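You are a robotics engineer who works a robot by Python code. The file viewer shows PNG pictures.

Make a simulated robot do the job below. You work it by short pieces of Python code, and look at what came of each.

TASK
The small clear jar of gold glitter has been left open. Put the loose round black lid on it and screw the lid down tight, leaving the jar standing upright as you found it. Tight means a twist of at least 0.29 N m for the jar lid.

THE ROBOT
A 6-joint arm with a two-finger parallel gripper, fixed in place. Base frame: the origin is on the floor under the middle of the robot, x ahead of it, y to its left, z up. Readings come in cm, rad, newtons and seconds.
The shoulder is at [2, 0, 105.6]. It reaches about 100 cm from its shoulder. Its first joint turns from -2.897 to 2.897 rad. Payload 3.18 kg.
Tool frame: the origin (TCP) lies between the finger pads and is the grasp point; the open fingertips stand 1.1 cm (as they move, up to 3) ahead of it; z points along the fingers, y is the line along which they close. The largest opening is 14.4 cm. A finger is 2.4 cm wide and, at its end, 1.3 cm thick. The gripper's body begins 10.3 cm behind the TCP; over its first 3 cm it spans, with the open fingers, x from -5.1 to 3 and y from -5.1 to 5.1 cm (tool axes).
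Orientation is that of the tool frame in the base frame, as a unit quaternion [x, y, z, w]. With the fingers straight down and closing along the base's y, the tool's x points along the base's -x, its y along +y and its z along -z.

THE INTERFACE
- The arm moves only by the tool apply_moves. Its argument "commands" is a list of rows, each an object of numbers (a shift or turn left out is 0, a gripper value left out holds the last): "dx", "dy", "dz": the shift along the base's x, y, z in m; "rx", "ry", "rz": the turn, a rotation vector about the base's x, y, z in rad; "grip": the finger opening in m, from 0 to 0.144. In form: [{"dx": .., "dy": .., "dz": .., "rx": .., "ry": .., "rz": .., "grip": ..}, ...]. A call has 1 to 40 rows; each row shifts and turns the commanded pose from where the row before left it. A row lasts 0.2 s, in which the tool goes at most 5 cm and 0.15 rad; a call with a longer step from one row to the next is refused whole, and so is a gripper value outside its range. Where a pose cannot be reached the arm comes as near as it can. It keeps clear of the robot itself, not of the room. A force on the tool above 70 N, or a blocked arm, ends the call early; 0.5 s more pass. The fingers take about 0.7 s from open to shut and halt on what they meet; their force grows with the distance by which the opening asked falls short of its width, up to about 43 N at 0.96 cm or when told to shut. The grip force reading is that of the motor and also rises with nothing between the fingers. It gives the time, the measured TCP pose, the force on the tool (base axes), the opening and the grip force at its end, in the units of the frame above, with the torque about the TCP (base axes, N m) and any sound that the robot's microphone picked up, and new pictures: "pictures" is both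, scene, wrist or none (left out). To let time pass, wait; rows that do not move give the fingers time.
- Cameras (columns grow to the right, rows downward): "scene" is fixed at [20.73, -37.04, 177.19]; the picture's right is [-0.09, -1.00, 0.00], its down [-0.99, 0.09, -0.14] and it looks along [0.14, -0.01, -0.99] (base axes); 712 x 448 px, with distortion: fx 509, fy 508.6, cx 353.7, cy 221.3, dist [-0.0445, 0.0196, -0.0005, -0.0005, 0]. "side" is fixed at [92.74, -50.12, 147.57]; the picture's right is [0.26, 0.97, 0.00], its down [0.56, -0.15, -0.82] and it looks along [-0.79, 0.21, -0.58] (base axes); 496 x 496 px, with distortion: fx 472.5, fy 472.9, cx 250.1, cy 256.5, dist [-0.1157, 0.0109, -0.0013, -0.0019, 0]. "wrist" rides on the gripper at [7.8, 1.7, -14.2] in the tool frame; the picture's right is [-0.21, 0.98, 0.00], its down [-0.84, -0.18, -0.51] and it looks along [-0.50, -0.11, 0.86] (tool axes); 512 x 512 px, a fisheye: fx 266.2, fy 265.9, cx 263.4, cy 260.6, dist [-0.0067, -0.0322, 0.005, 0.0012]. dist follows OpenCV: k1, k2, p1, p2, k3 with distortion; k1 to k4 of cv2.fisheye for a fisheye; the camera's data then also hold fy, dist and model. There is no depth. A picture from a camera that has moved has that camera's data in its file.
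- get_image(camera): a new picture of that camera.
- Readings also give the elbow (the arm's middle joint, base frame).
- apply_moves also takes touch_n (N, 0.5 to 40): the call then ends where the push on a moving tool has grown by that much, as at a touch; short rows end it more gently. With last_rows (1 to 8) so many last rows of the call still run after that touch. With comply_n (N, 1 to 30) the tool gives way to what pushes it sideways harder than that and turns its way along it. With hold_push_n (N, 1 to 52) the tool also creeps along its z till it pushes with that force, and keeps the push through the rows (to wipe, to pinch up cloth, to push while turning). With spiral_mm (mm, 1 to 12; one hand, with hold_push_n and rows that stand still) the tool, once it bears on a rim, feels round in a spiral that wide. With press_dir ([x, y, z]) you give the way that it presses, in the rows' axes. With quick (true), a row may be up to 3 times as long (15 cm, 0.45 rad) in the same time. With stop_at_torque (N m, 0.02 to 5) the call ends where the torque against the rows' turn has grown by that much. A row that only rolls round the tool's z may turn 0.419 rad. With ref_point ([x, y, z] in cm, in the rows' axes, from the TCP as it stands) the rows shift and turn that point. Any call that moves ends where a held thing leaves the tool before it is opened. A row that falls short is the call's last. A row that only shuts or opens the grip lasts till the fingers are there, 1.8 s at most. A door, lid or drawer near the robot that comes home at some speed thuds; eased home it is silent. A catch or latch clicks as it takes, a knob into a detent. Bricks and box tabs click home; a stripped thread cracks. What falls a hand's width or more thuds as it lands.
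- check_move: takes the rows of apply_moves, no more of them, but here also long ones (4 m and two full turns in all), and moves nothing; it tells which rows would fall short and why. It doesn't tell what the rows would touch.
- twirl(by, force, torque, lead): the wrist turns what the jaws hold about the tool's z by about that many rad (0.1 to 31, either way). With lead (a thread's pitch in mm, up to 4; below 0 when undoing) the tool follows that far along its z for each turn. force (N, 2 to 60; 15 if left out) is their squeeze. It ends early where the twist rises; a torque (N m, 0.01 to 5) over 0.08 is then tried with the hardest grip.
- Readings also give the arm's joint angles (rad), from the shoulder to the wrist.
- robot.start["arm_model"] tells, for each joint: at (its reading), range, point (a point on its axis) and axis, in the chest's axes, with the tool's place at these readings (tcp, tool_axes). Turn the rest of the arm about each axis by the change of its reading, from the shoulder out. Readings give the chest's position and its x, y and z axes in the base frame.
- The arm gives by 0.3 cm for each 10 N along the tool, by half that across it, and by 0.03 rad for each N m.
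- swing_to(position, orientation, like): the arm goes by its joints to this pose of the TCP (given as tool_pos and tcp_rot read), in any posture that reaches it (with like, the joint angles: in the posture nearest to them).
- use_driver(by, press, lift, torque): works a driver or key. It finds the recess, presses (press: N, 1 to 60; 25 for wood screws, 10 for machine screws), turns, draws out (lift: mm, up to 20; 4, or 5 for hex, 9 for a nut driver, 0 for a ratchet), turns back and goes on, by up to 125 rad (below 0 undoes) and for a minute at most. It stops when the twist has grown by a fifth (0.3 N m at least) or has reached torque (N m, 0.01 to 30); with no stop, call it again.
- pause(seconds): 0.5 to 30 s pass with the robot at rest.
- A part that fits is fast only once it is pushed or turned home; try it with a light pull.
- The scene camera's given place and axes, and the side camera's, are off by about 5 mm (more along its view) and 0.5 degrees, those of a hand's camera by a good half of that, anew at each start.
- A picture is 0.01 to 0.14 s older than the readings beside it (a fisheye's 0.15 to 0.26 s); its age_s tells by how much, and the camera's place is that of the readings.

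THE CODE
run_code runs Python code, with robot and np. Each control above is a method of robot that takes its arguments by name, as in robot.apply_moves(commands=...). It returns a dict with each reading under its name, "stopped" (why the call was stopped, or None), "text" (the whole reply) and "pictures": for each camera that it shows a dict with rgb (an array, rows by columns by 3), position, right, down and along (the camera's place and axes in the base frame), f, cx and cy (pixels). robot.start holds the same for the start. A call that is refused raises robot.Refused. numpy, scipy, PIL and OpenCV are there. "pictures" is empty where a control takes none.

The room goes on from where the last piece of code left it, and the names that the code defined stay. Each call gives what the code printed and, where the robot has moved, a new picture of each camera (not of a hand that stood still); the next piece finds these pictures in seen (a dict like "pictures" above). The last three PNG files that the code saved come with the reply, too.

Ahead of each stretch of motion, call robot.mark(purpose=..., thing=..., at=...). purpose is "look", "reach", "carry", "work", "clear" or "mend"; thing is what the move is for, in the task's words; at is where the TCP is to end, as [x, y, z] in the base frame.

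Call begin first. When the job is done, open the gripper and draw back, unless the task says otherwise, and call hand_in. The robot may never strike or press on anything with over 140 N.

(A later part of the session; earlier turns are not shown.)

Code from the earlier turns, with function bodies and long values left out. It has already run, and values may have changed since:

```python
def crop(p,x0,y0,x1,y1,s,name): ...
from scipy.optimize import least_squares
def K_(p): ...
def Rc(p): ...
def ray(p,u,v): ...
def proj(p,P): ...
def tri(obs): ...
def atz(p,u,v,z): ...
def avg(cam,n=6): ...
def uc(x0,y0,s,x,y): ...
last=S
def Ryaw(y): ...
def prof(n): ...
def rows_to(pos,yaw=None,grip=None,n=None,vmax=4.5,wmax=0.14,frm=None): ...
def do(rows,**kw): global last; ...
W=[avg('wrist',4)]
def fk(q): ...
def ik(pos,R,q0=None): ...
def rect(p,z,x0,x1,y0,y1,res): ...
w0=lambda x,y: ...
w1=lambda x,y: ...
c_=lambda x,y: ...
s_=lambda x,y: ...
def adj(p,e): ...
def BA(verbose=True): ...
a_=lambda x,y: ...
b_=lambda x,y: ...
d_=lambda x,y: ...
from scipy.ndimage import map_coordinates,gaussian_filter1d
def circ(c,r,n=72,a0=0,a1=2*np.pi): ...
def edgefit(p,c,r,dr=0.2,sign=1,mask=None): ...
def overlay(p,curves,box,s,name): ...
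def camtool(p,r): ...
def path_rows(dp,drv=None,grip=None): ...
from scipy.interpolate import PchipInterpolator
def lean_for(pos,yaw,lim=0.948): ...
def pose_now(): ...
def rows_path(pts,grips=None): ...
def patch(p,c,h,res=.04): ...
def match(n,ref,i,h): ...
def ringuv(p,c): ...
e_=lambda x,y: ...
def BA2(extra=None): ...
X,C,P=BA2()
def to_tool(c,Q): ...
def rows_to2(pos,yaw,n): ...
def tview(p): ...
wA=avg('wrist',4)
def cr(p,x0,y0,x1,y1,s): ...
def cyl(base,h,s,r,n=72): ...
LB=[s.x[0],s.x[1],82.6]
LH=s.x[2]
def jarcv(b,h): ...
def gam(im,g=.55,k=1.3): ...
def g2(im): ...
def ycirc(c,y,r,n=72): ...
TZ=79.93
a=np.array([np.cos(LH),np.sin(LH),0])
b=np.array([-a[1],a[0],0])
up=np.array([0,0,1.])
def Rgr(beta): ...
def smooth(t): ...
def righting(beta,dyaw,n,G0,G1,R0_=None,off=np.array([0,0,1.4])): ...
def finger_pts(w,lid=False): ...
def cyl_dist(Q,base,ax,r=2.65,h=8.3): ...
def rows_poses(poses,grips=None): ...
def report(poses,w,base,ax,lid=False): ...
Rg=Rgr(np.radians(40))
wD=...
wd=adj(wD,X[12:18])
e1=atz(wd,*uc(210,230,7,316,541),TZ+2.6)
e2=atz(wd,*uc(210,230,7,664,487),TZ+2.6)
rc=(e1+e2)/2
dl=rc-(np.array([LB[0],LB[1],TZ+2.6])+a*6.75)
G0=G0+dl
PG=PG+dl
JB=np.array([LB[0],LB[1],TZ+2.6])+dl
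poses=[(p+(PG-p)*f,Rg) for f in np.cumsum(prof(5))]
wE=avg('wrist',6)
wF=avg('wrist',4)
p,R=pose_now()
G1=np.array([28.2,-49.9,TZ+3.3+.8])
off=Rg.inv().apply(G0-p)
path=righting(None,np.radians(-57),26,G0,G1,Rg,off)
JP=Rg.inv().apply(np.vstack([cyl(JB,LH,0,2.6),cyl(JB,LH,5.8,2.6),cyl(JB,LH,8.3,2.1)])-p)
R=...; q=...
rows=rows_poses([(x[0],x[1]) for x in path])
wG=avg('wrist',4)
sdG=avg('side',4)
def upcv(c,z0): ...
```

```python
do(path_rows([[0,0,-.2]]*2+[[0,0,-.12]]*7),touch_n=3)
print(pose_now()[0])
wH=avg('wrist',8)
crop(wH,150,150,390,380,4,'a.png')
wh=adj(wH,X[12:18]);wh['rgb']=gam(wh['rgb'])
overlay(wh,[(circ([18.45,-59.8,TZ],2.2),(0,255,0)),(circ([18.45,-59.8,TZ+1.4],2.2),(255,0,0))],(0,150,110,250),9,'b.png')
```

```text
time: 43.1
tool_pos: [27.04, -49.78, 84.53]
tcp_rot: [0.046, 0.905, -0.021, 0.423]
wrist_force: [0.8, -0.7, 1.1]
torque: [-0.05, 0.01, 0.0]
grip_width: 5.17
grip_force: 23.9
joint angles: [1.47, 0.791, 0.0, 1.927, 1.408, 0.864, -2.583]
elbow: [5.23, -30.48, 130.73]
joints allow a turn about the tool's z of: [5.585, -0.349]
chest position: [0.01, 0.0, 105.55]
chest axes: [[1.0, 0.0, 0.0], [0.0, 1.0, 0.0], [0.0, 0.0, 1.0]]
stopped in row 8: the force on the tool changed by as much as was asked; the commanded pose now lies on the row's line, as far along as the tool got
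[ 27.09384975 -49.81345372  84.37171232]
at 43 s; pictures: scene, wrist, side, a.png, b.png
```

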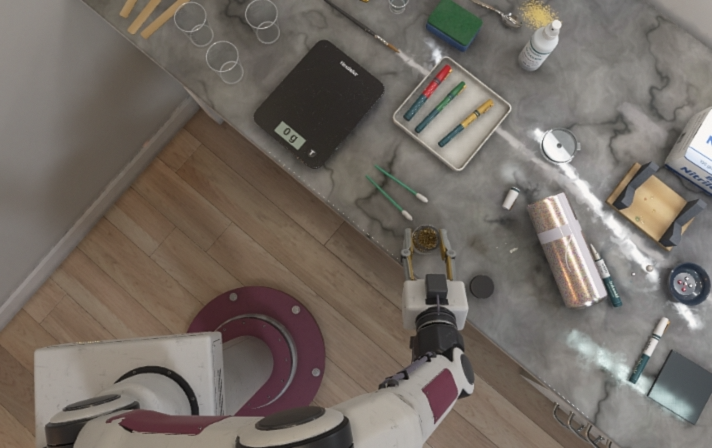

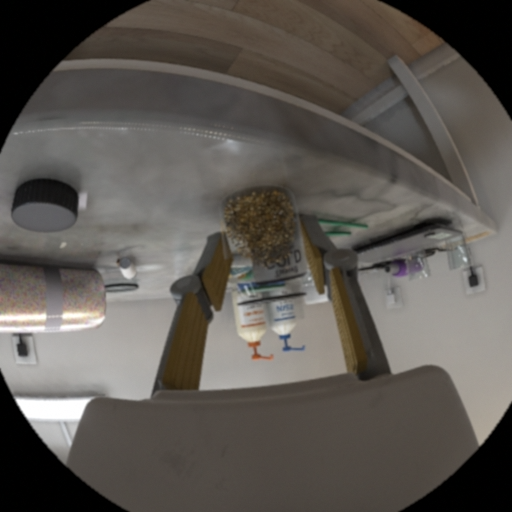

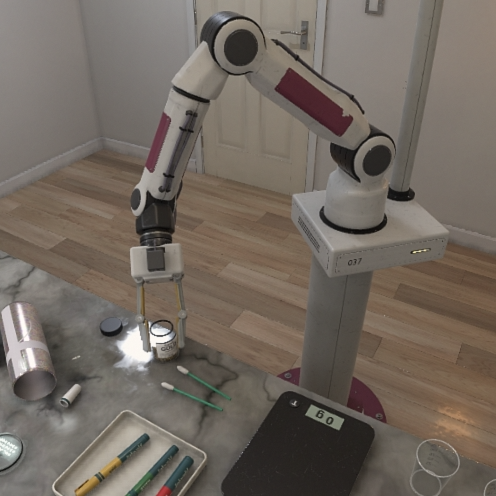

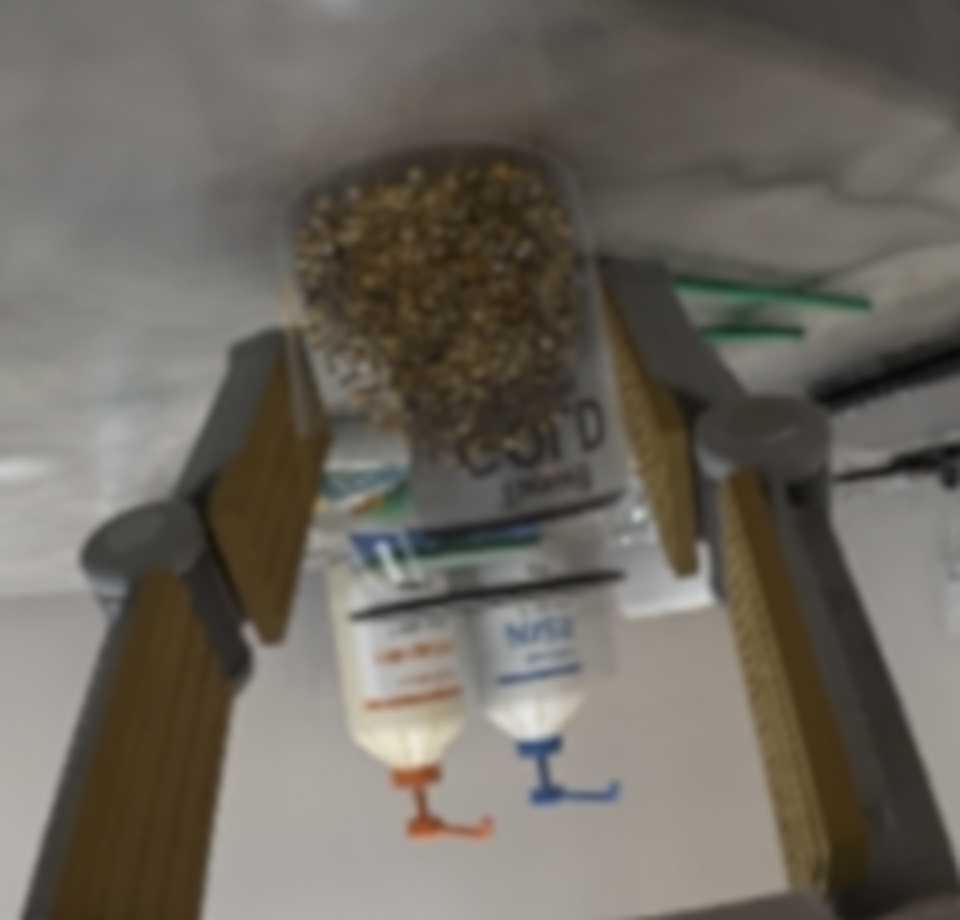

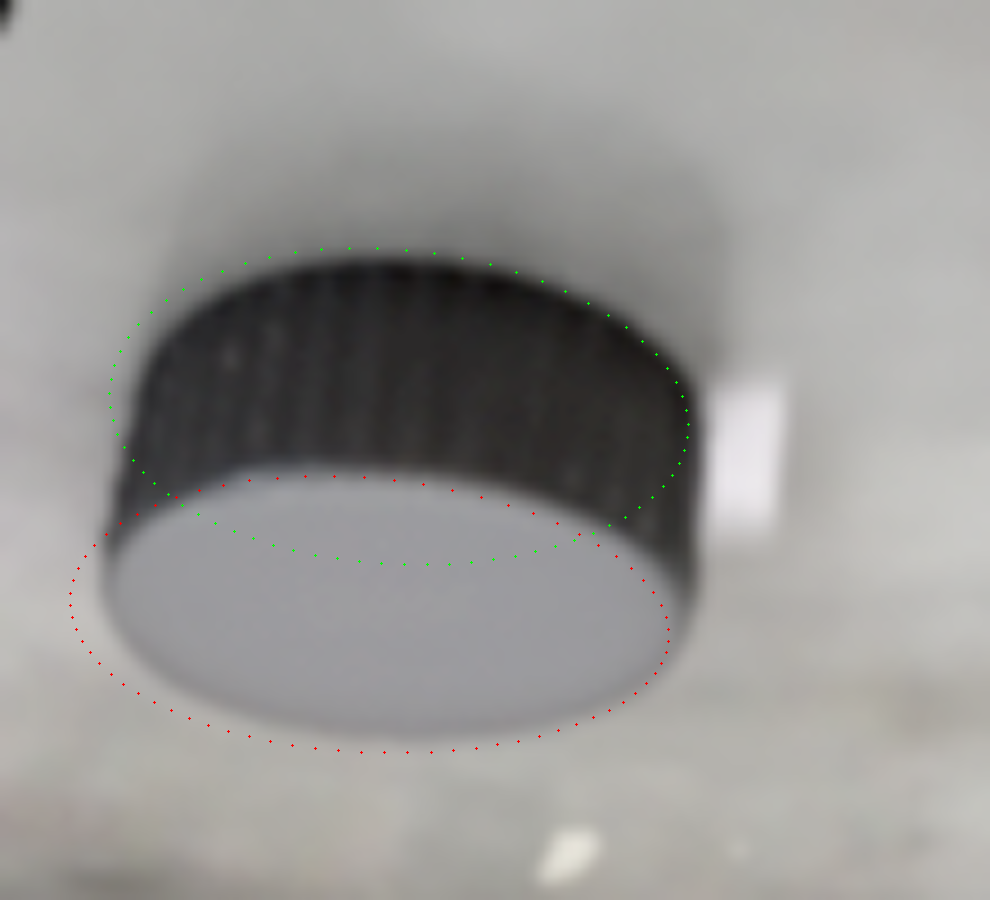

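```python
robot.mark(purpose='clear',thing='jar of gold glitter',at=[20.5,-49.5,85.8])
do([dict(grip=0.072)])
wI=avg('wrist',4);crop(wI,150,150,390,380,4,'a.png')
JS=np.array([28.1,-49.75])
p,R=pose_now();q0=np.array(last['joint angles']);Rl,_=lean_for(np.array([18.45,-59.8,85.4]),1.56);q1=ik(np.array([18.45,-59.8,85.4]),Rl,[1.3,.86,0,1.3,0,.94,-2.87])
way=np.array([p,[24,-49.5,85.0],[20.5,-49.6,85.8],[18.4,-52.0,86.4],[18.2,-56.5,86.3],[18.45,-59.8,85.4]])
sl_=np.r_[0,np.cumsum(np.linalg.norm(np.diff(way,axis=0),axis=1))];ip=PchipInterpolator(sl_/sl_[-1],way)
n=21;ts=np.cumsum(prof(n)).clip(0,1);us=np.r_[0,0,0,np.cumsum(prof(n-3))]
poses=[(ip(t),fk(q0+(q1-q0)*u)[1]) for t,u in zip(ts,us)]
m=report(poses,7.2,[*JS,TZ],up)
rows=rows_poses(poses,[None]*13+[0.056]*8);print(max(np.linalg.norm([r['rx'],r['ry'],r['rz']]) for r in rows),robot.check_move(commands=rows)['text'])
print(edgefit(adj(avg('scene',4),X[0:6]),[*JS,TZ+6.78],2.2,dr=.4),edgefit(adj(avg('side',4),X[6:12]),[*JS,TZ+6.78],2.2,dr=.4))
```

```text
time: 43.6
tool_pos: [27.23, -49.87, 84.41]
tcp_rot: [0.046, 0.905, -0.021, 0.423]
wrist_force: [-0.3, 0.0, 0.3]
mean force: [0.14, 0.05, 0.37]
torque: [0.0, 0.0, 0.02]
grip_width: 7.25
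grip_force: 0.0
joint angles: [1.468, 0.791, 0.0, 1.927, 1.41, 0.864, -2.581]
elbow: [5.27, -30.98, 130.38]
joints allow a turn about the tool's z of: [5.585, -0.349]
chest position: [0.01, 0.0, 105.55]
chest axes: [[1.0, 0.0, 0.0], [0.0, 1.0, 0.0], [0.0, 0.0, 1.0]]
[ 27.  -49.8  84.4] [ 1.47  0.79 -0.    1.93  1.41  0.87 -2.58] jar 0.80 table 1.56
[ 26.5 -49.7  84.5] [ 1.48  0.79  0.    1.93  1.4   0.87 -2.58] jar 0.81 table 1.65
[ 25.9 -49.6  84.6] [ 1.5   0.78  0.    1.94  1.39  0.87 -2.59] jar 0.84 table 1.78
[ 25.1 -49.6  84.8] [ 1.51  0.78  0.    1.93  1.35  0.88 -2.59] jar 0.92 table 1.87
[ 24.3 -49.5  84.9] [ 1.52  0.77  0.    1.91  1.28  0.9  -2.6 ] jar 0.89 table 1.90
[ 23.3 -49.5  85.1] [ 1.54  0.77 -0.    1.88  1.2   0.91 -2.61] jar 0.94 table 1.91
[ 22.2 -49.5  85.4] [ 1.55  0.77 -0.    1.85  1.11  0.93 -2.63] jar 1.15 table 1.92
[ 21.1 -49.6  85.6] [ 1.56  0.77  0.    1.81  1.01  0.95 -2.65] jar 1.50 table 1.94
[ 20.2 -49.7  85.9] [ 1.55  0.76 -0.    1.77  0.91  0.97 -2.67] jar 1.89 table 1.97
[ 19.2 -50.4  86.2] [ 1.55  0.77 -0.    1.71  0.81  0.99 -2.69] jar 2.68 table 2.06
[ 18.5 -51.5  86.4] [ 1.54  0.78 -0.    1.64  0.71  1.02 -2.71] jar 3.48 table 2.13
[ 18.3 -52.6  86.4] [ 1.51  0.79  0.    1.57  0.62  1.03 -2.74] jar 3.83 table 2.09
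[ 18.3 -53.7  86.4] [ 1.48  0.8  -0.    1.51  0.53  1.04 -2.76] jar 4.21 table 2.07
[ 18.2 -54.8  86.4] [ 1.46  0.82 -0.    1.46  0.44  1.04 -2.78] jar 4.67 table 2.12
[ 18.2 -55.9  86.3] [ 1.43  0.83  0.    1.41  0.35  1.04 -2.81] jar 5.15 table 2.22
[ 18.2 -56.9  86.3] [ 1.4   0.83 -0.    1.38  0.27  1.03 -2.83] jar 5.63 table 2.36
[ 18.2 -57.8  86.1] [ 1.37  0.84 -0.    1.36  0.2   1.01 -2.84] jar 6.08 table 2.42
[ 18.3 -58.5  85.9] [ 1.35  0.85 -0.    1.34  0.13  0.99 -2.85] jar 6.51 table 2.44
[ 18.4 -59.1  85.7] [ 1.33  0.85  0.    1.34  0.07  0.97 -2.86] jar 6.66 table 2.45
[ 18.4 -59.6  85.5] [ 1.31  0.86  0.    1.33  0.02  0.96 -2.86] jar 6.65 table 2.46
[ 18.4 -59.8  85.4] [ 1.3   0.86 -0.    1.33 -0.    0.95 -2.86] jar 6.66 table 2.46
0.13973730988101213 would fall short: row 10, 12 (row 10: joint 5 at its end (1 is at the shoulder); short by 0.7 cm and 0.07 rad; another posture of the arm reaches the last pose)
(array([ 27.93034088, -49.67458441,   2.3667625 ]), np.float64(0.04479933469972486), 82) (array([ 27.83745172, -49.95335287,   2.20711132]), np.float64(0.016635018180614303), 90)
at 44 s; pictures: scene, wrist, side, a.png
```

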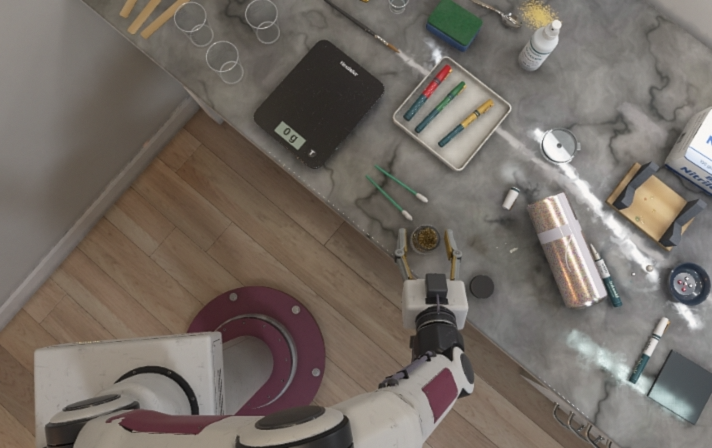

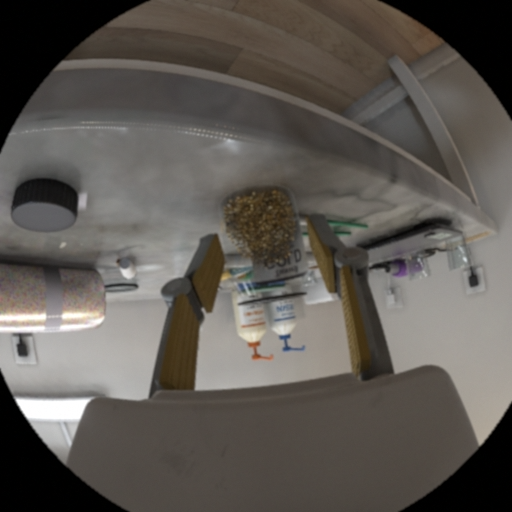

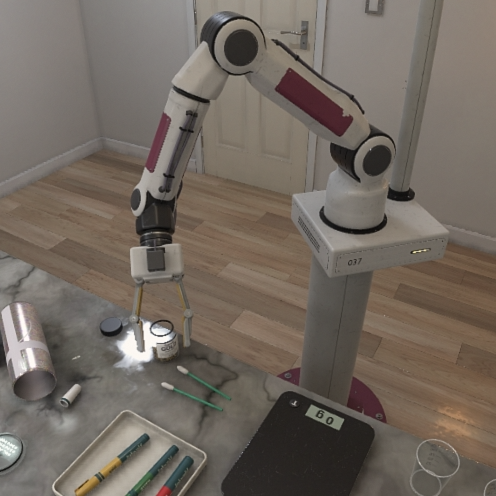

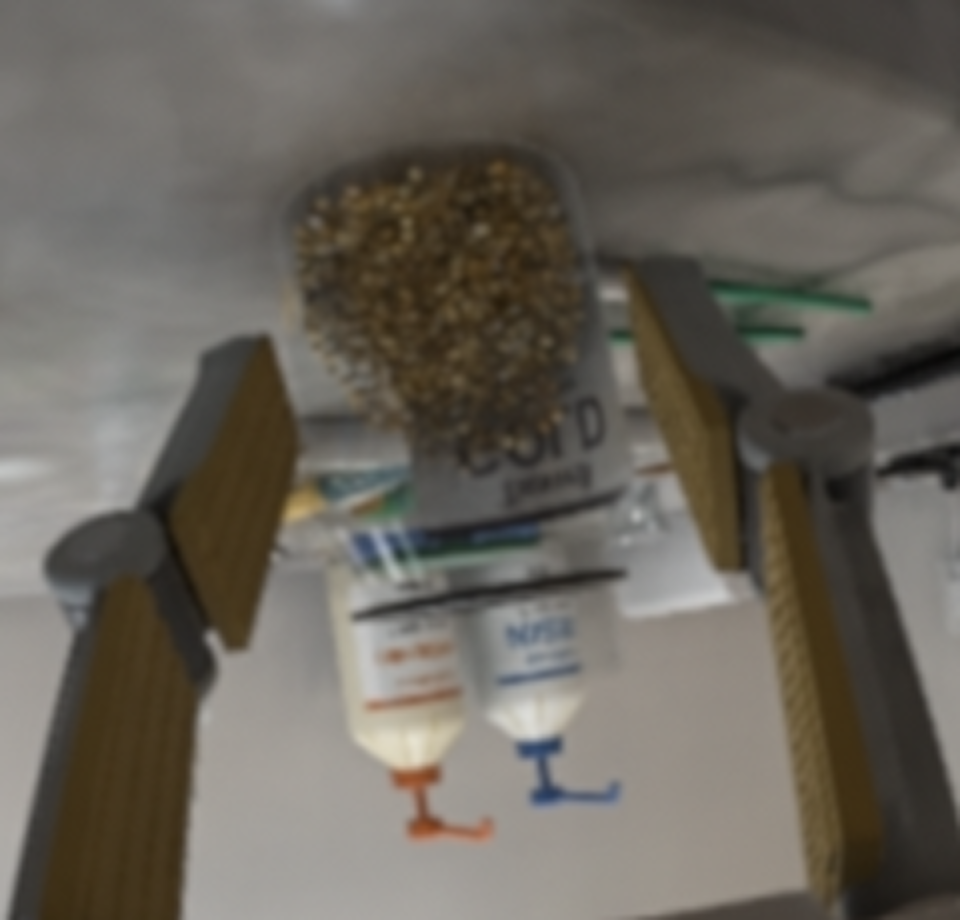

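```python
JS=np.array([27.9,-49.8])
def pose_wrist(pos,qw,q):
    s=least_squares(lambda x:fk([x[0],x[1],0,x[2],*qw])[0]-pos,[q[0],q[1],q[3]]).x
    return fk([s[0],s[1],0,s[2],*qw])
way=np.array([p,[24,-49.5,85.0],[20.5,-49.5,86.0],[18.2,-52.0,86.9],[18.1,-56.5,86.7],[18.45,-59.8,85.4]])
sl_=np.r_[0,np.cumsum(np.linalg.norm(np.diff(way,axis=0),axis=1))];ip=PchipInterpolator(sl_/sl_[-1],way)
n=22;ts=np.cumsum(prof(n)).clip(0,1);us=np.r_[0,0,0,0,np.cumsum(prof(n-4))]
poses=[pose_wrist(ip(t),(q0+(q1-q0)*u)[4:],q0+(q1-q0)*u) for t,u in zip(ts,us)]
m=report(poses,7.2,[*JS,TZ],up)
ml=min(cyl_dist(pp+R.apply(finger_pts(7.2)),[18.45,-59.8,TZ],up,2.3,1.4) for pp,R in poses)
rows=rows_poses(poses,[None]*14+[0.056]*8);mx=max(np.linalg.norm([r['rx'],r['ry'],r['rz']]) for r in rows);chk=robot.check_move(commands=rows)['text'];print(m,ml,mx,chk)
if 'every row' in chk and m>.7 and ml>.9 and mx<.15:
    robot.mark(purpose='reach',thing='black lid',at=[18.45,-59.8,83.1])
    do(rows)
    wJ=avg('wrist',4);scJ=avg('scene',6);sdJ=avg('side',6)
    print('jar',edgefit(adj(scJ,X[0:6]),[*JS,TZ+6.78],2.2,dr=.4),edgefit(adj(sdJ,X[6:12]),[*JS,TZ+6.78],2.2,dr=.4))
    overlay(adj(wJ,X[12:18]),[(circ([18.45,-59.8,TZ],2.2),(0,255,0)),(circ([18.45,-59.8,TZ+1.27],2.2),(255,0,0))],(130,130,400,400),4,'a.png')
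    overlay(adj(sdJ,X[6:12]),upcv(JS,TZ),(90,290,230,400),7,'b.png');crop(scJ,360,180,480,290,8,'c.png')
```

```text
[ 27.  -49.8  84.4] [ 1.47  0.79  0.    1.93  1.41  0.86 -2.58] jar 0.85 table 1.55
[ 26.6 -49.7  84.5] [ 1.48  0.78 -0.    1.94  1.41  0.86 -2.58] jar 0.87 table 1.61
[ 26.  -49.6  84.6] [ 1.49  0.78 -0.    1.95  1.41  0.86 -2.58] jar 0.87 table 1.70
[ 25.2 -49.6  84.7] [ 1.51  0.77  0.    1.96  1.41  0.86 -2.58] jar 0.83 table 1.83
[ 24.4 -49.5  84.9] [ 1.52  0.76 -0.    1.96  1.39  0.87 -2.59] jar 0.81 table 2.05
[ 23.5 -49.5  85.1] [ 1.54  0.75  0.    1.96  1.34  0.87 -2.6 ] jar 1.05 table 2.17
[ 22.5 -49.5  85.4] [ 1.55  0.74  0.    1.94  1.27  0.87 -2.61] jar 1.65 table 2.24
[ 21.4 -49.5  85.7] [ 1.56  0.73 -0.    1.92  1.2   0.88 -2.62] jar 2.06 table 2.32
[ 20.5 -49.5  86. ] [ 1.57  0.72  0.    1.9   1.11  0.88 -2.64] jar 2.43 table 2.38
[ 19.5 -49.9  86.4] [ 1.57  0.72  0.    1.86  1.02  0.89 -2.66] jar 3.07 table 2.47
[ 18.6 -50.9  86.7] [ 1.57  0.72  0.    1.8   0.92  0.89 -2.68] jar 3.92 table 2.56
[ 18.2 -52.   86.9] [ 1.55  0.72  0.    1.74  0.81  0.9  -2.7 ] jar 4.45 table 2.54
[ 18.2 -53.   86.9] [ 1.52  0.73 -0.    1.67  0.7   0.91 -2.72] jar 4.67 table 2.42
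[ 18.1 -54.1  86.8] [ 1.49  0.75 -0.    1.61  0.6   0.91 -2.74] jar 5.04 table 2.37
[ 18.1 -55.2  86.8] [ 1.46  0.76 -0.    1.55  0.49  0.92 -2.76] jar 5.48 table 2.40
[ 18.1 -56.3  86.7] [ 1.43  0.78  0.    1.5   0.39  0.92 -2.78] jar 5.85 table 2.49
[ 18.1 -57.1  86.6] [ 1.4   0.79 -0.    1.45  0.3   0.93 -2.8 ] jar 6.15 table 2.59
[ 18.2 -57.9  86.3] [ 1.37  0.81 -0.    1.42  0.21  0.93 -2.82] jar 6.43 table 2.60
[ 18.3 -58.6  86. ] [ 1.35  0.82 -0.    1.38  0.14  0.94 -2.84] jar 6.69 table 2.57
[ 18.3 -59.2  85.7] [ 1.33  0.84 -0.    1.36  0.07  0.94 -2.85] jar 6.63 table 2.52
[ 18.4 -59.6  85.5] [ 1.31  0.85  0.    1.34  0.02  0.95 -2.86] jar 6.55 table 2.49
[ 18.4 -59.8  85.4] [ 1.3   0.86  0.    1.33 -0.    0.95 -2.86] jar 6.53 table 2.46
0.8125689973058843 1.6776036368334697 0.15660348109347907 every row is in reach
at 44 s; pictures: scene, wrist, side
```

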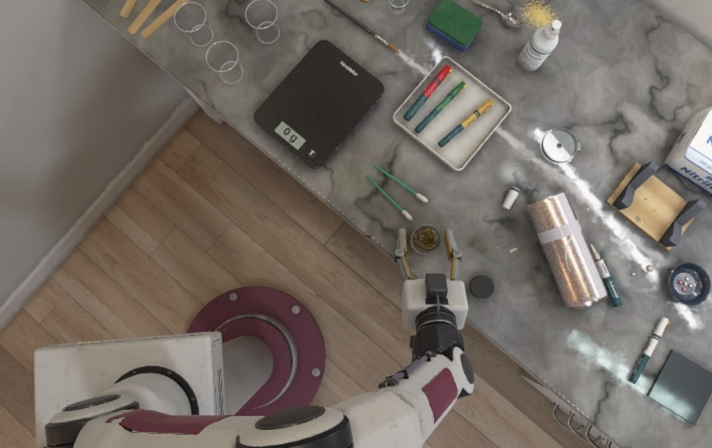

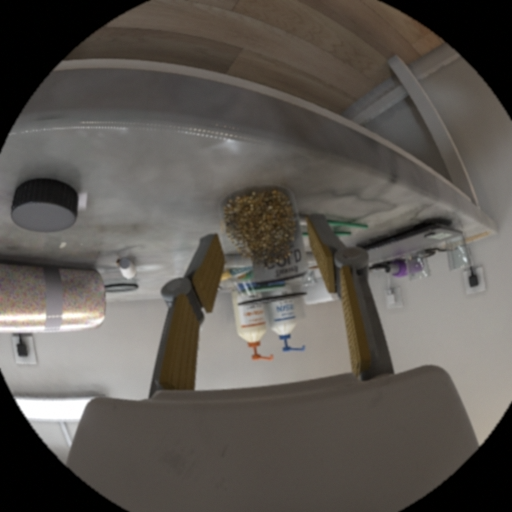

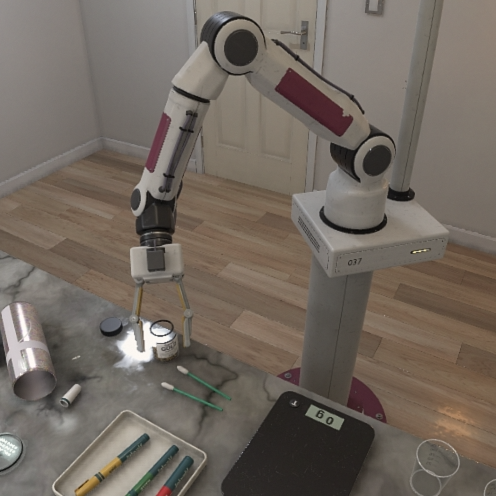

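```python
n=24;ts=np.cumsum(prof(n)).clip(0,1);us=np.r_[0,0,0,0,np.cumsum(prof(n-4))]
poses=[pose_wrist(ip(t),(q0+(q1-q0)*u)[4:],q0+(q1-q0)*u) for t,u in zip(ts,us)]
m=min(cyl_dist(pp+R.apply(finger_pts(7.2)),[*JS,TZ],up) for pp,R in poses)
ml=min(cyl_dist(pp+R.apply(finger_pts(7.2)),[18.45,-59.8,TZ],up,2.3,1.4) for pp,R in poses)
rows=rows_poses(poses,[None]*16+[0.056]*8);mx=max(np.linalg.norm([r['rx'],r['ry'],r['rz']]) for r in rows);chk=robot.check_move(commands=rows)['text'];print(m,ml,mx,chk)
if 'every row' in chk and m>.7 and ml>.9 and mx<.15:
    robot.mark(purpose='reach',thing='black lid',at=[18.45,-59.8,83.1])
    do(rows)
    wJ=avg('wrist',4);scJ=avg('scene',6);sdJ=avg('side',6)
    print('jar',edgefit(adj(scJ,X[0:6]),[*JS,TZ+6.78],2.2,dr=.4),edgefit(adj(sdJ,X[6:12]),[*JS,TZ+6.78],2.2,dr=.4))
    overlay(adj(wJ,X[12:18]),[(circ([18.45,-59.8,TZ],2.2),(0,255,0)),(circ([18.45,-59.8,TZ+1.27],2.2),(255,0,0))],(130,130,400,400),4,'a.png')
    overlay(adj(sdJ,X[6:12]),upcv(JS,TZ),(90,290,230,400),7,'b.png');crop(scJ,360,180,480,290,8,'c.png')
```

```text
0.8265226216618982 1.6776036368334684 0.14104095841760378 every row is in reach
time: 48.9
tool_pos: [18.37, -59.68, 85.48]
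tcp_rot: [-0.702, 0.712, -0.005, 0.0]
wrist_force: [-0.8, 0.0, -0.6]
torque: [0.03, -0.02, -0.04]
grip_width: 5.64
grip_force: 0.1
joint angles: [1.306, 0.853, 0.0, 1.34, 0.005, 0.941, -2.864]
elbow: [10.19, -31.08, 128.43]
joints allow a turn about the tool's z of: [5.76, 0.0]
chest position: [0.01, 0.0, 105.55]
chest axes: [[1.0, 0.0, 0.0], [0.0, 1.0, 0.0], [0.0, 0.0, 1.0]]
jar (array([ 27.98046132, -49.86048624,   2.21928864]), np.float64(0.01886561559270694), 85) (array([ 27.82387054, -49.94984021,   2.21287012]), np.float64(0.01621233955625856), 90)
at 49 s; pictures: scene, wrist, side, a.png, b.png, c.png
```

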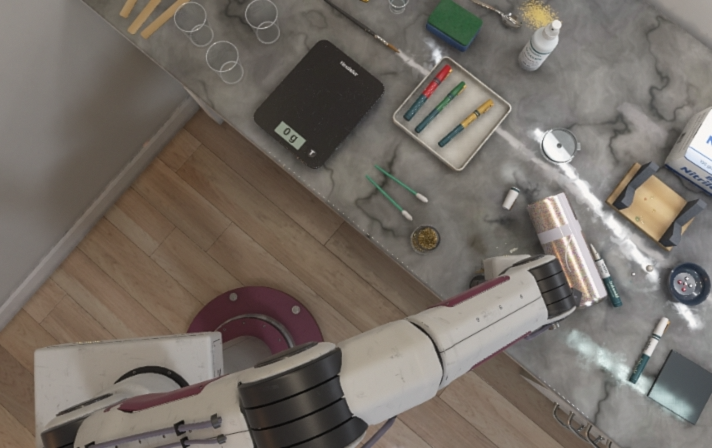

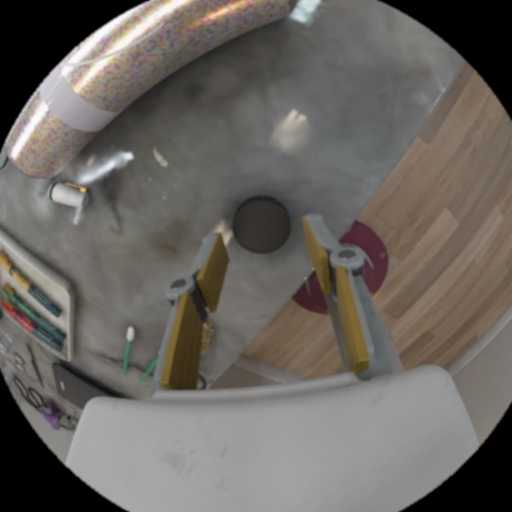

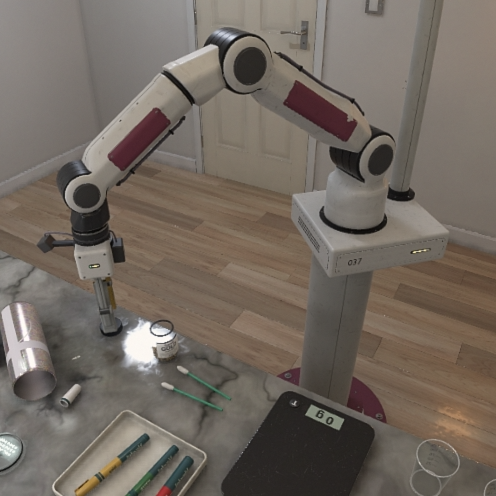

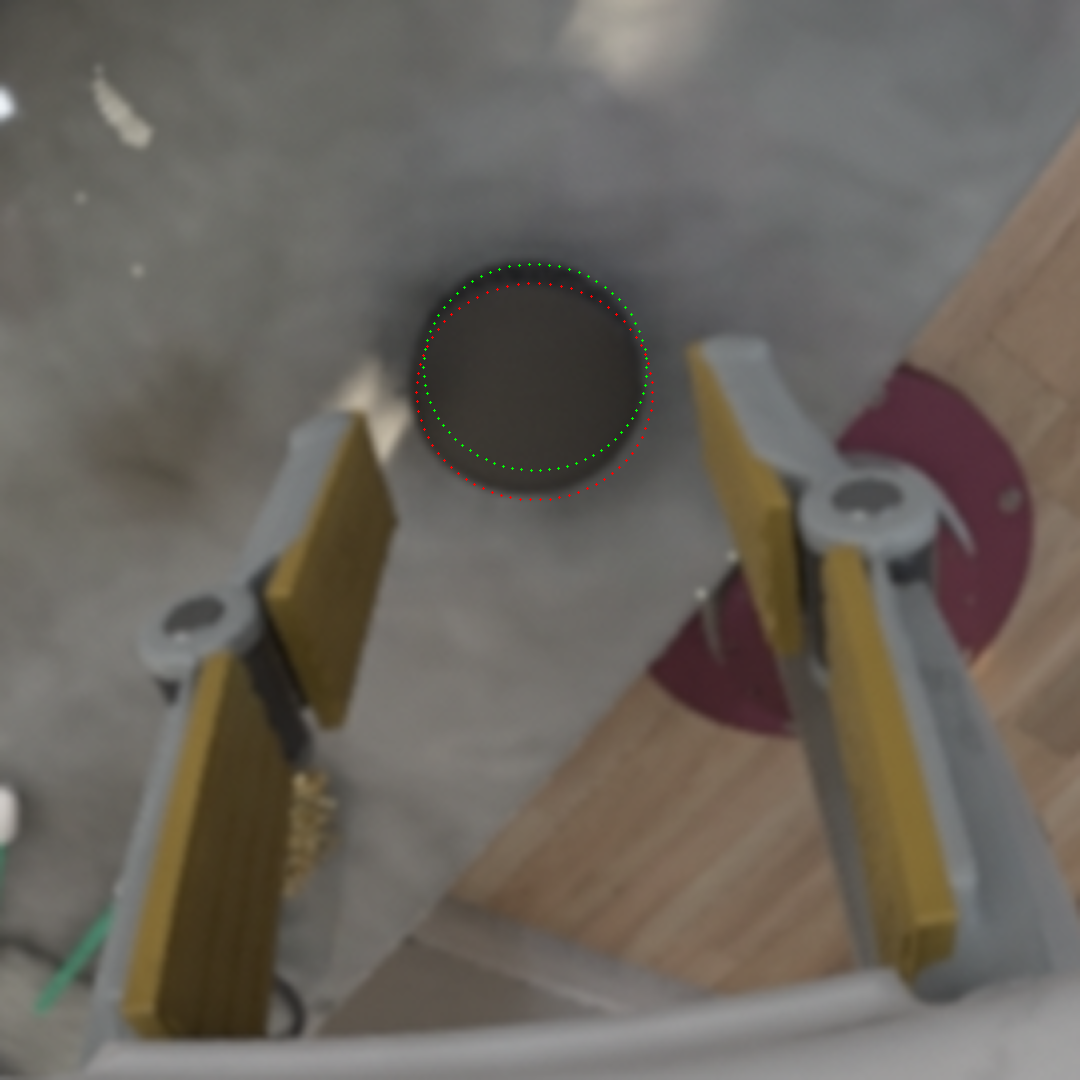

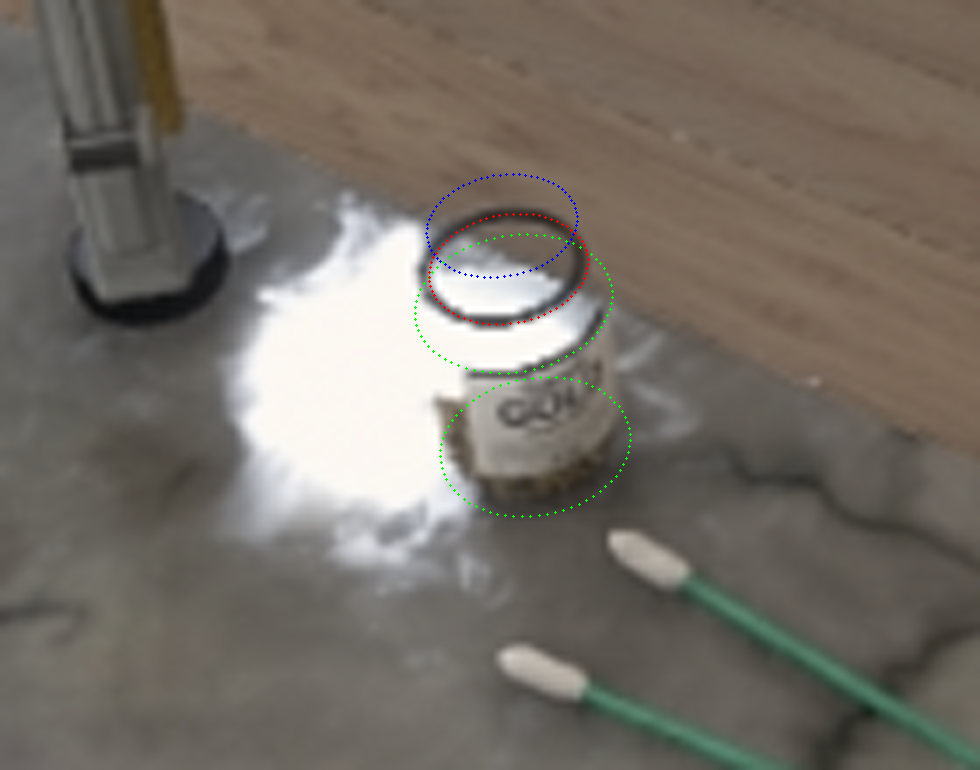

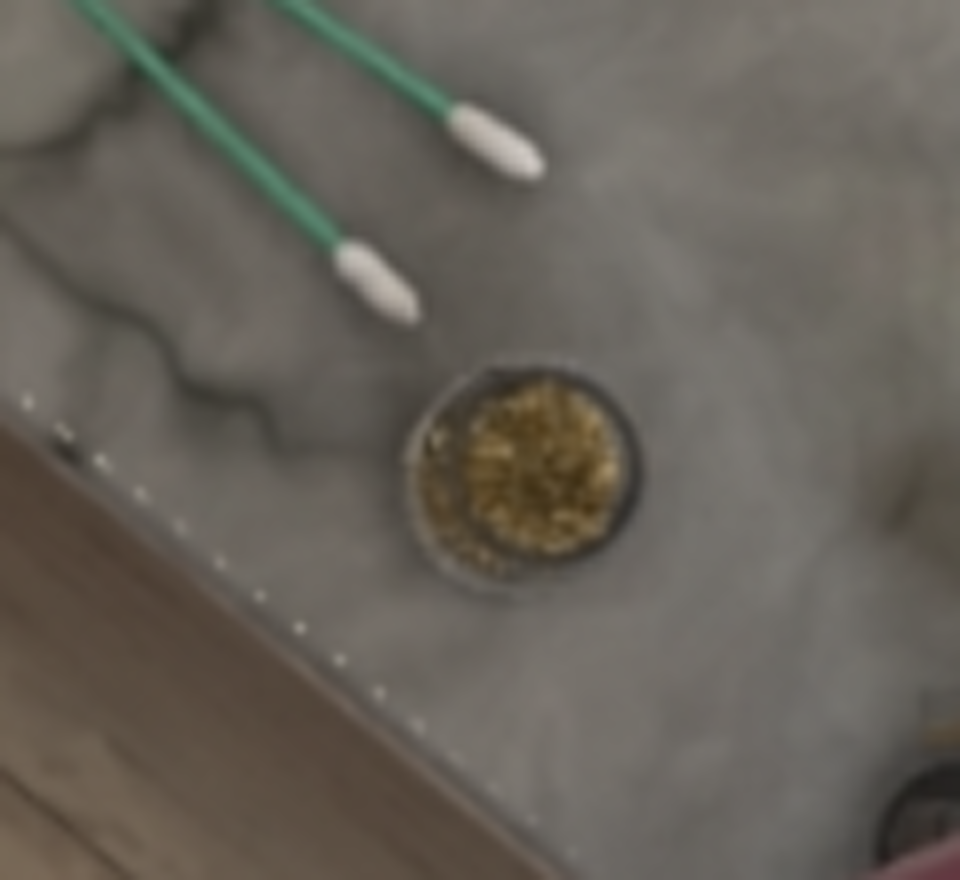

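```python
def edgepts(p,c,r,dr,mask):
    g=p['rgb'].astype(float).mean(2);rs=np.linspace(r-dr,r+dr,41);pts=[]
    for t in np.linspace(0,2*np.pi,120,endpoint=False):
        if not mask(t):continue
        Q=np.c_[c[0]+rs*np.cos(t),c[1]+rs*np.sin(t),np.full(41,c[2])];uv=proj(p,Q)
        v=map_coordinates(g,[uv[:,1],uv[:,0]],order=3);i=np.gradient(gaussian_filter1d(v,1.5)).argmax()
        if 1<i<39:pts.append(Q[i])
    return np.array(pts).reshape(-1,3)
def lidfit(w,zb,c=(0,0),lim=.45,H=1.25,dr=.35):
    p=tview(w);pts=np.vstack([edgepts(p,[*c,zb-H],2.2,dr,lambda t:np.cos(t)<-lim),edgepts(p,[*c,zb],2.2,dr,lambda t:np.cos(t-.2)>.55)])
    s=least_squares(lambda x:np.hypot(*(pts[:,:2]-x[:2]).T)-x[2],[*c,2.2],loss='cauchy',f_scale=.02);return s.x
zb=to_tool(adj(wJ,X[12:18]),[18.45,-59.8,TZ])[2];lf=lidfit(wJ,zb,(.15,-.1),lim=0);print(zb,lf,lidfit(W[9],3.1),lidfit(wA,3.1))
p,R=pose_now();Lw=p+R.apply([lf[0],lf[1],zb]);print(Lw)
do(rows_to2([Lw[0],Lw[1],(Lw[2]+TZ)/2+3.2],1.57,4))
wK=avg('wrist',4);zb=to_tool(adj(wK,X[12:18]),[18.45,-59.8,TZ])[2];print(pose_now()[0],zb,lidfit(wK,zb,lim=.2),(pose_now()[1]*Ryaw(1.57).inv()).as_rotvec())
```

```text
5.459370741168243 [ 0.34125185 -0.12991106  2.18326465] [-0.14455033 -0.00406036  2.20030184] [-0.14118857 -0.01142594  2.19270469]
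[ 18.49905924 -60.10114929  79.99572126]
time: 50.1
tool_pos: [18.45, -60.12, 83.15]
tcp_rot: [0.708, -0.706, 0.0, 0.002]
wrist_force: [-0.5, 0.5, 0.4]
torque: [0.0, -0.01, -0.04]
grip_width: 5.64
grip_force: 0.1
joint angles: [1.3, 0.901, 0.0, 1.321, -0.005, 0.916, -2.869]
elbow: [11.27, -31.73, 126.92]
joints allow a turn about the tool's z of: [5.76, 0.0]
chest position: [0.01, 0.0, 105.55]
chest axes: [[1.0, 0.0, 0.0], [0.0, 1.0, 0.0], [0.0, 0.0, 1.0]]
[ 18.55110921 -60.14111958  83.06137797] 3.074909973648836 [-0.13141175 -0.00957215  2.16661025] [-0.0036919   0.00282749  0.00279832]
at 50 s; pictures: scene, wrist, side
```

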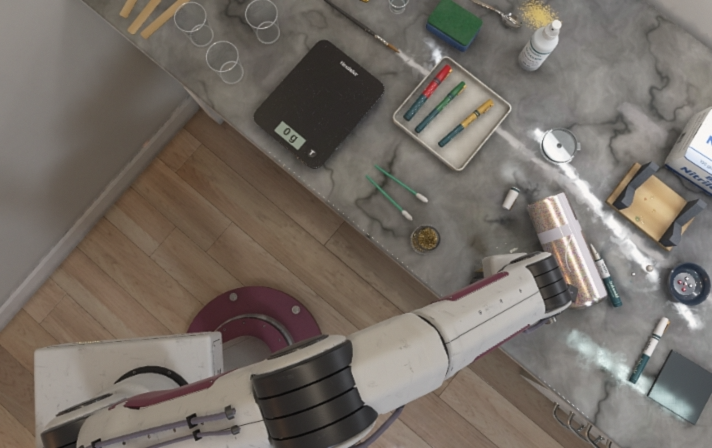

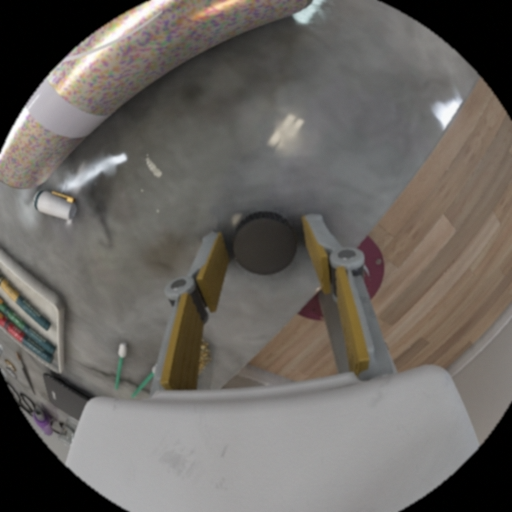

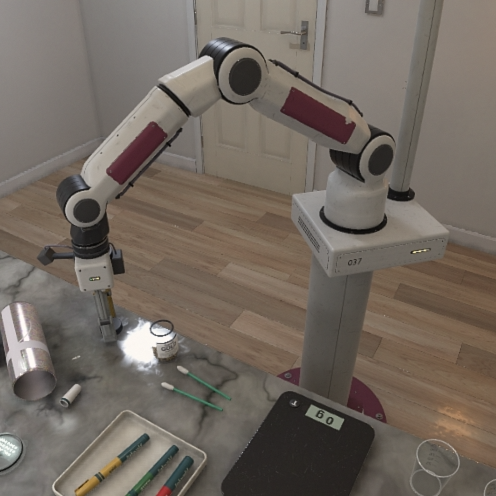

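```python
do([dict(dy=.0015,rx=.003,ry=-.002),dict(grip=0.039)])
wL=avg('wrist',4);zb=to_tool(adj(wL,X[12:18]),[18.45,-59.8,TZ])[2];lf=lidfit(wL,zb);print(pose_now()[0],zb,lf,(pose_now()[1]*Ryaw(1.57).inv()).as_rotvec())
crop(wL,180,180,360,330,6,'a.png')
```

```text
time: 51.0
tool_pos: [18.6, -60.04, 83.09]
tcp_rot: [0.708, -0.706, -0.002, 0.0]
wrist_force: [-0.3, -0.1, 0.6]
torque: [0.01, 0.01, 0.0]
grip_width: 4.34
grip_force: 13.8
joint angles: [1.3, 0.902, 0.0, 1.319, -0.002, 0.925, -2.871]
elbow: [11.29, -32.03, 127.04]
joints allow a turn about the tool's z of: [5.76, 0.0]
chest position: [0.01, 0.0, 105.55]
chest axes: [[1.0, 0.0, 0.0], [0.0, 1.0, 0.0], [0.0, 0.0, 1.0]]
[ 18.61052713 -59.99131837  83.03857632] 3.0193244914959365 [-0.04102613  0.00072503  2.18058794] [0.00331039 0.00275175 0.00288276]
at 51 s; pictures: scene, wrist, side, a.png
```

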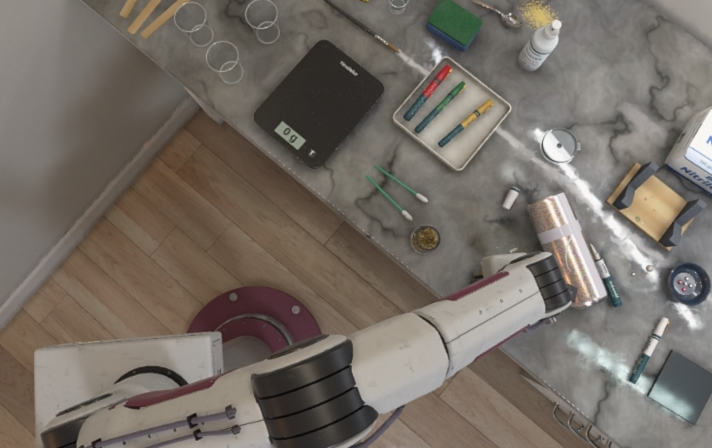

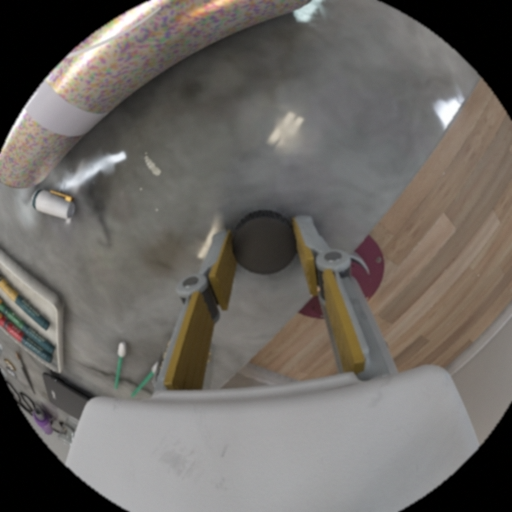

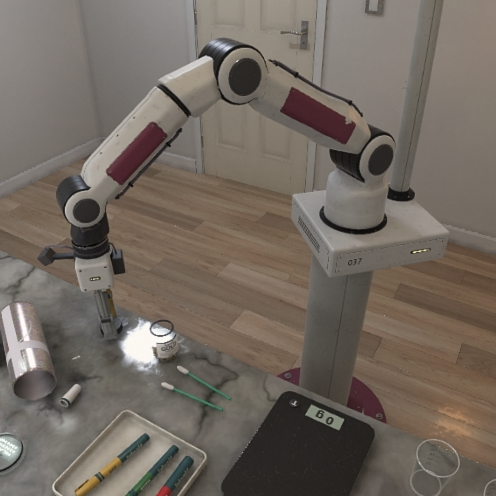

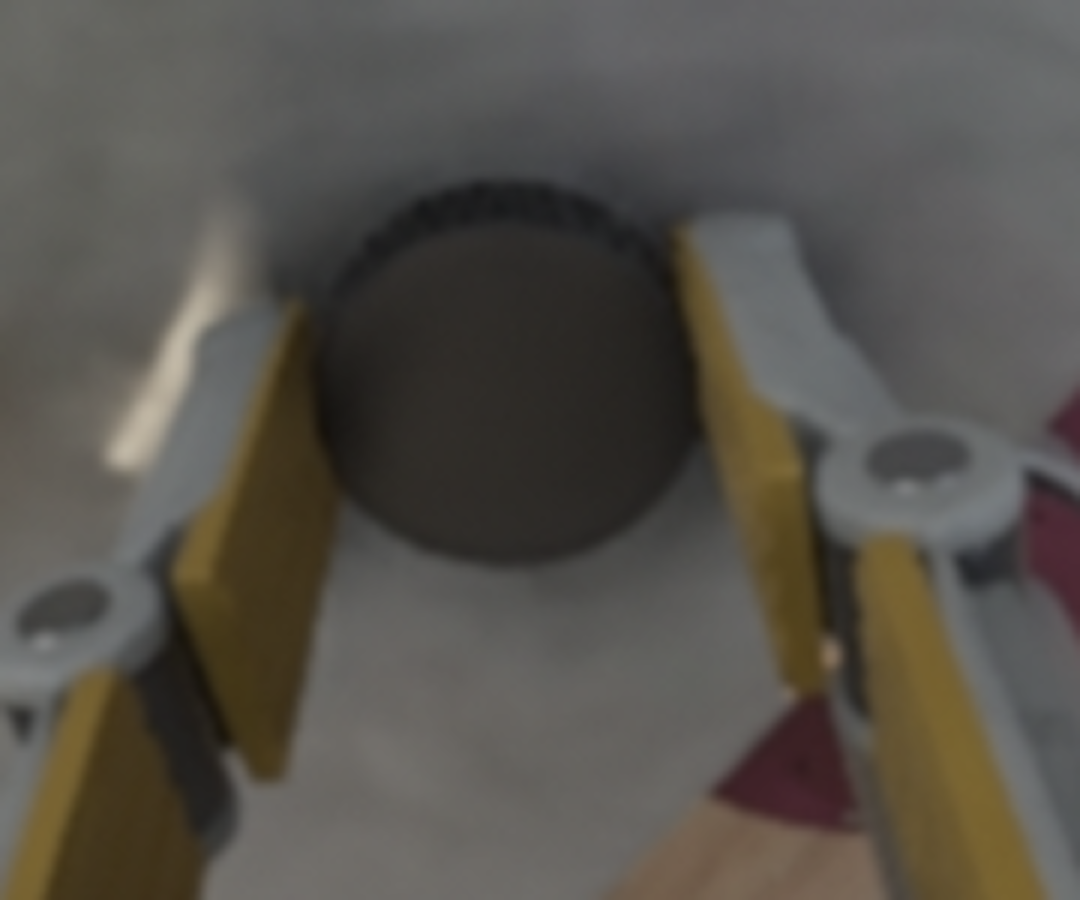

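```python
p,_=pose_now();JS=np.array([27.92,-49.9]);xt=Ryaw(1.78).apply([1,0,0])[:2];T=JS+0.06*xt
f=[0,0,.03,.10,.22,.38,.56,.73,.87,.96,1,1];z=[83.6,85.0,87.0,89.1,91.0,92.5,93.3,93.5,93.4,93.1,92.8,92.5]
poses=[]
for a_,b_ in zip(f,z):
    pp=np.array([*(p[:2]+(T-p[:2])*a_),b_]);poses.append((pp,lean_for(pp,1.57+.21*a_)[0]))
m=report(poses,4.35,[*JS,TZ],up,lid=True)
rows=rows_poses(poses);chk=robot.check_move(commands=rows)['text'];print(chk)
if 'every row' in chk and m>.9:
    robot.mark(purpose='carry',thing='black lid',at=[float(T[0]),float(T[1]),90.6])
    do(rows)
    wM=avg('wrist',8);sdM=avg('side',8)
    rt=to_tool(adj(wM,X[12:18]),[*JS,TZ+6.8]);print(rt,'lid',lidfit(wM,3.08,dr=.2))
    overlay(adj(wM,X[12:18]),[(circ([*JS,TZ+6.8],2.2),(255,0,0))],(190,160,340,300),7,'a.png')
    overlay(adj(sdM,X[6:12]),upcv(JS,TZ),(110,270,210,370),10,'b.png')
```

```text
[ 18.6 -60.   83.6] [ 1.3   0.89  0.    1.32 -0.    0.93 -2.87] jar 7.14 table 0.47
[ 18.6 -60.   85. ] [ 1.3   0.87 -0.    1.32 -0.    0.95 -2.87] jar 7.13 table 1.86
[ 18.9 -59.7  87. ] [ 1.3   0.82 -0.    1.35 -0.    0.95 -2.87] jar 7.03 table 3.82
[ 19.5 -59.   89.1] [ 1.28  0.77  0.    1.38 -0.    0.94 -2.87] jar 6.52 table 5.88
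[ 20.7 -57.8  91. ] [ 1.26  0.72  0.    1.42 -0.    0.95 -2.87] jar 4.94 table 7.75
[ 22.2 -56.2  92.5] [ 1.23  0.68  0.    1.46 -0.    0.95 -2.88] jar 3.03 table 9.24
[ 23.8 -54.4  93.3] [ 1.19  0.64 -0.    1.49 -0.    0.95 -2.88] jar 2.09 table 10.05
[ 25.4 -52.7  93.5] [ 1.15  0.62 -0.    1.52 -0.    0.95 -2.88] jar 1.98 table 10.27
[ 26.7 -51.3  93.4] [ 1.12  0.62 -0.    1.54 -0.    0.95 -2.87] jar 1.89 table 10.19
[ 27.6 -50.4  93.1] [ 1.1   0.62 -0.    1.55 -0.    0.95 -2.87] jar 1.61 table 9.91
[ 27.9 -50.   92.8] [ 1.09  0.62 -0.    1.56 -0.    0.95 -2.87] jar 1.33 table 9.63
[ 27.9 -50.   92.5] [ 1.09  0.63  0.    1.55 -0.    0.95 -2.87] jar 1.04 table 9.34
every row is in reach
time: 53.9
tool_pos: [27.82, -49.79, 92.59]
tcp_rot: [0.778, -0.629, 0.008, -0.001]
wrist_force: [1.1, -0.4, 0.0]
torque: [0.0, 0.0, 0.0]
grip_width: 4.34
grip_force: 13.9
joint angles: [1.094, 0.621, 0.0, 1.56, 0.01, 0.946, -2.882]
elbow: [13.74, -23.11, 135.24]
joints allow a turn about the tool's z of: [5.76, 0.0]
chest position: [0.01, 0.0, 105.55]
chest axes: [[1.0, 0.0, 0.0], [0.0, 1.0, 0.0], [0.0, 0.0, 1.0]]
[0.20900478 0.13348635 5.82486476] lid [-0.06175163  0.00349636  2.18049786]
at 54 s; pictures: scene, wrist, side, a.png, b.png
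```

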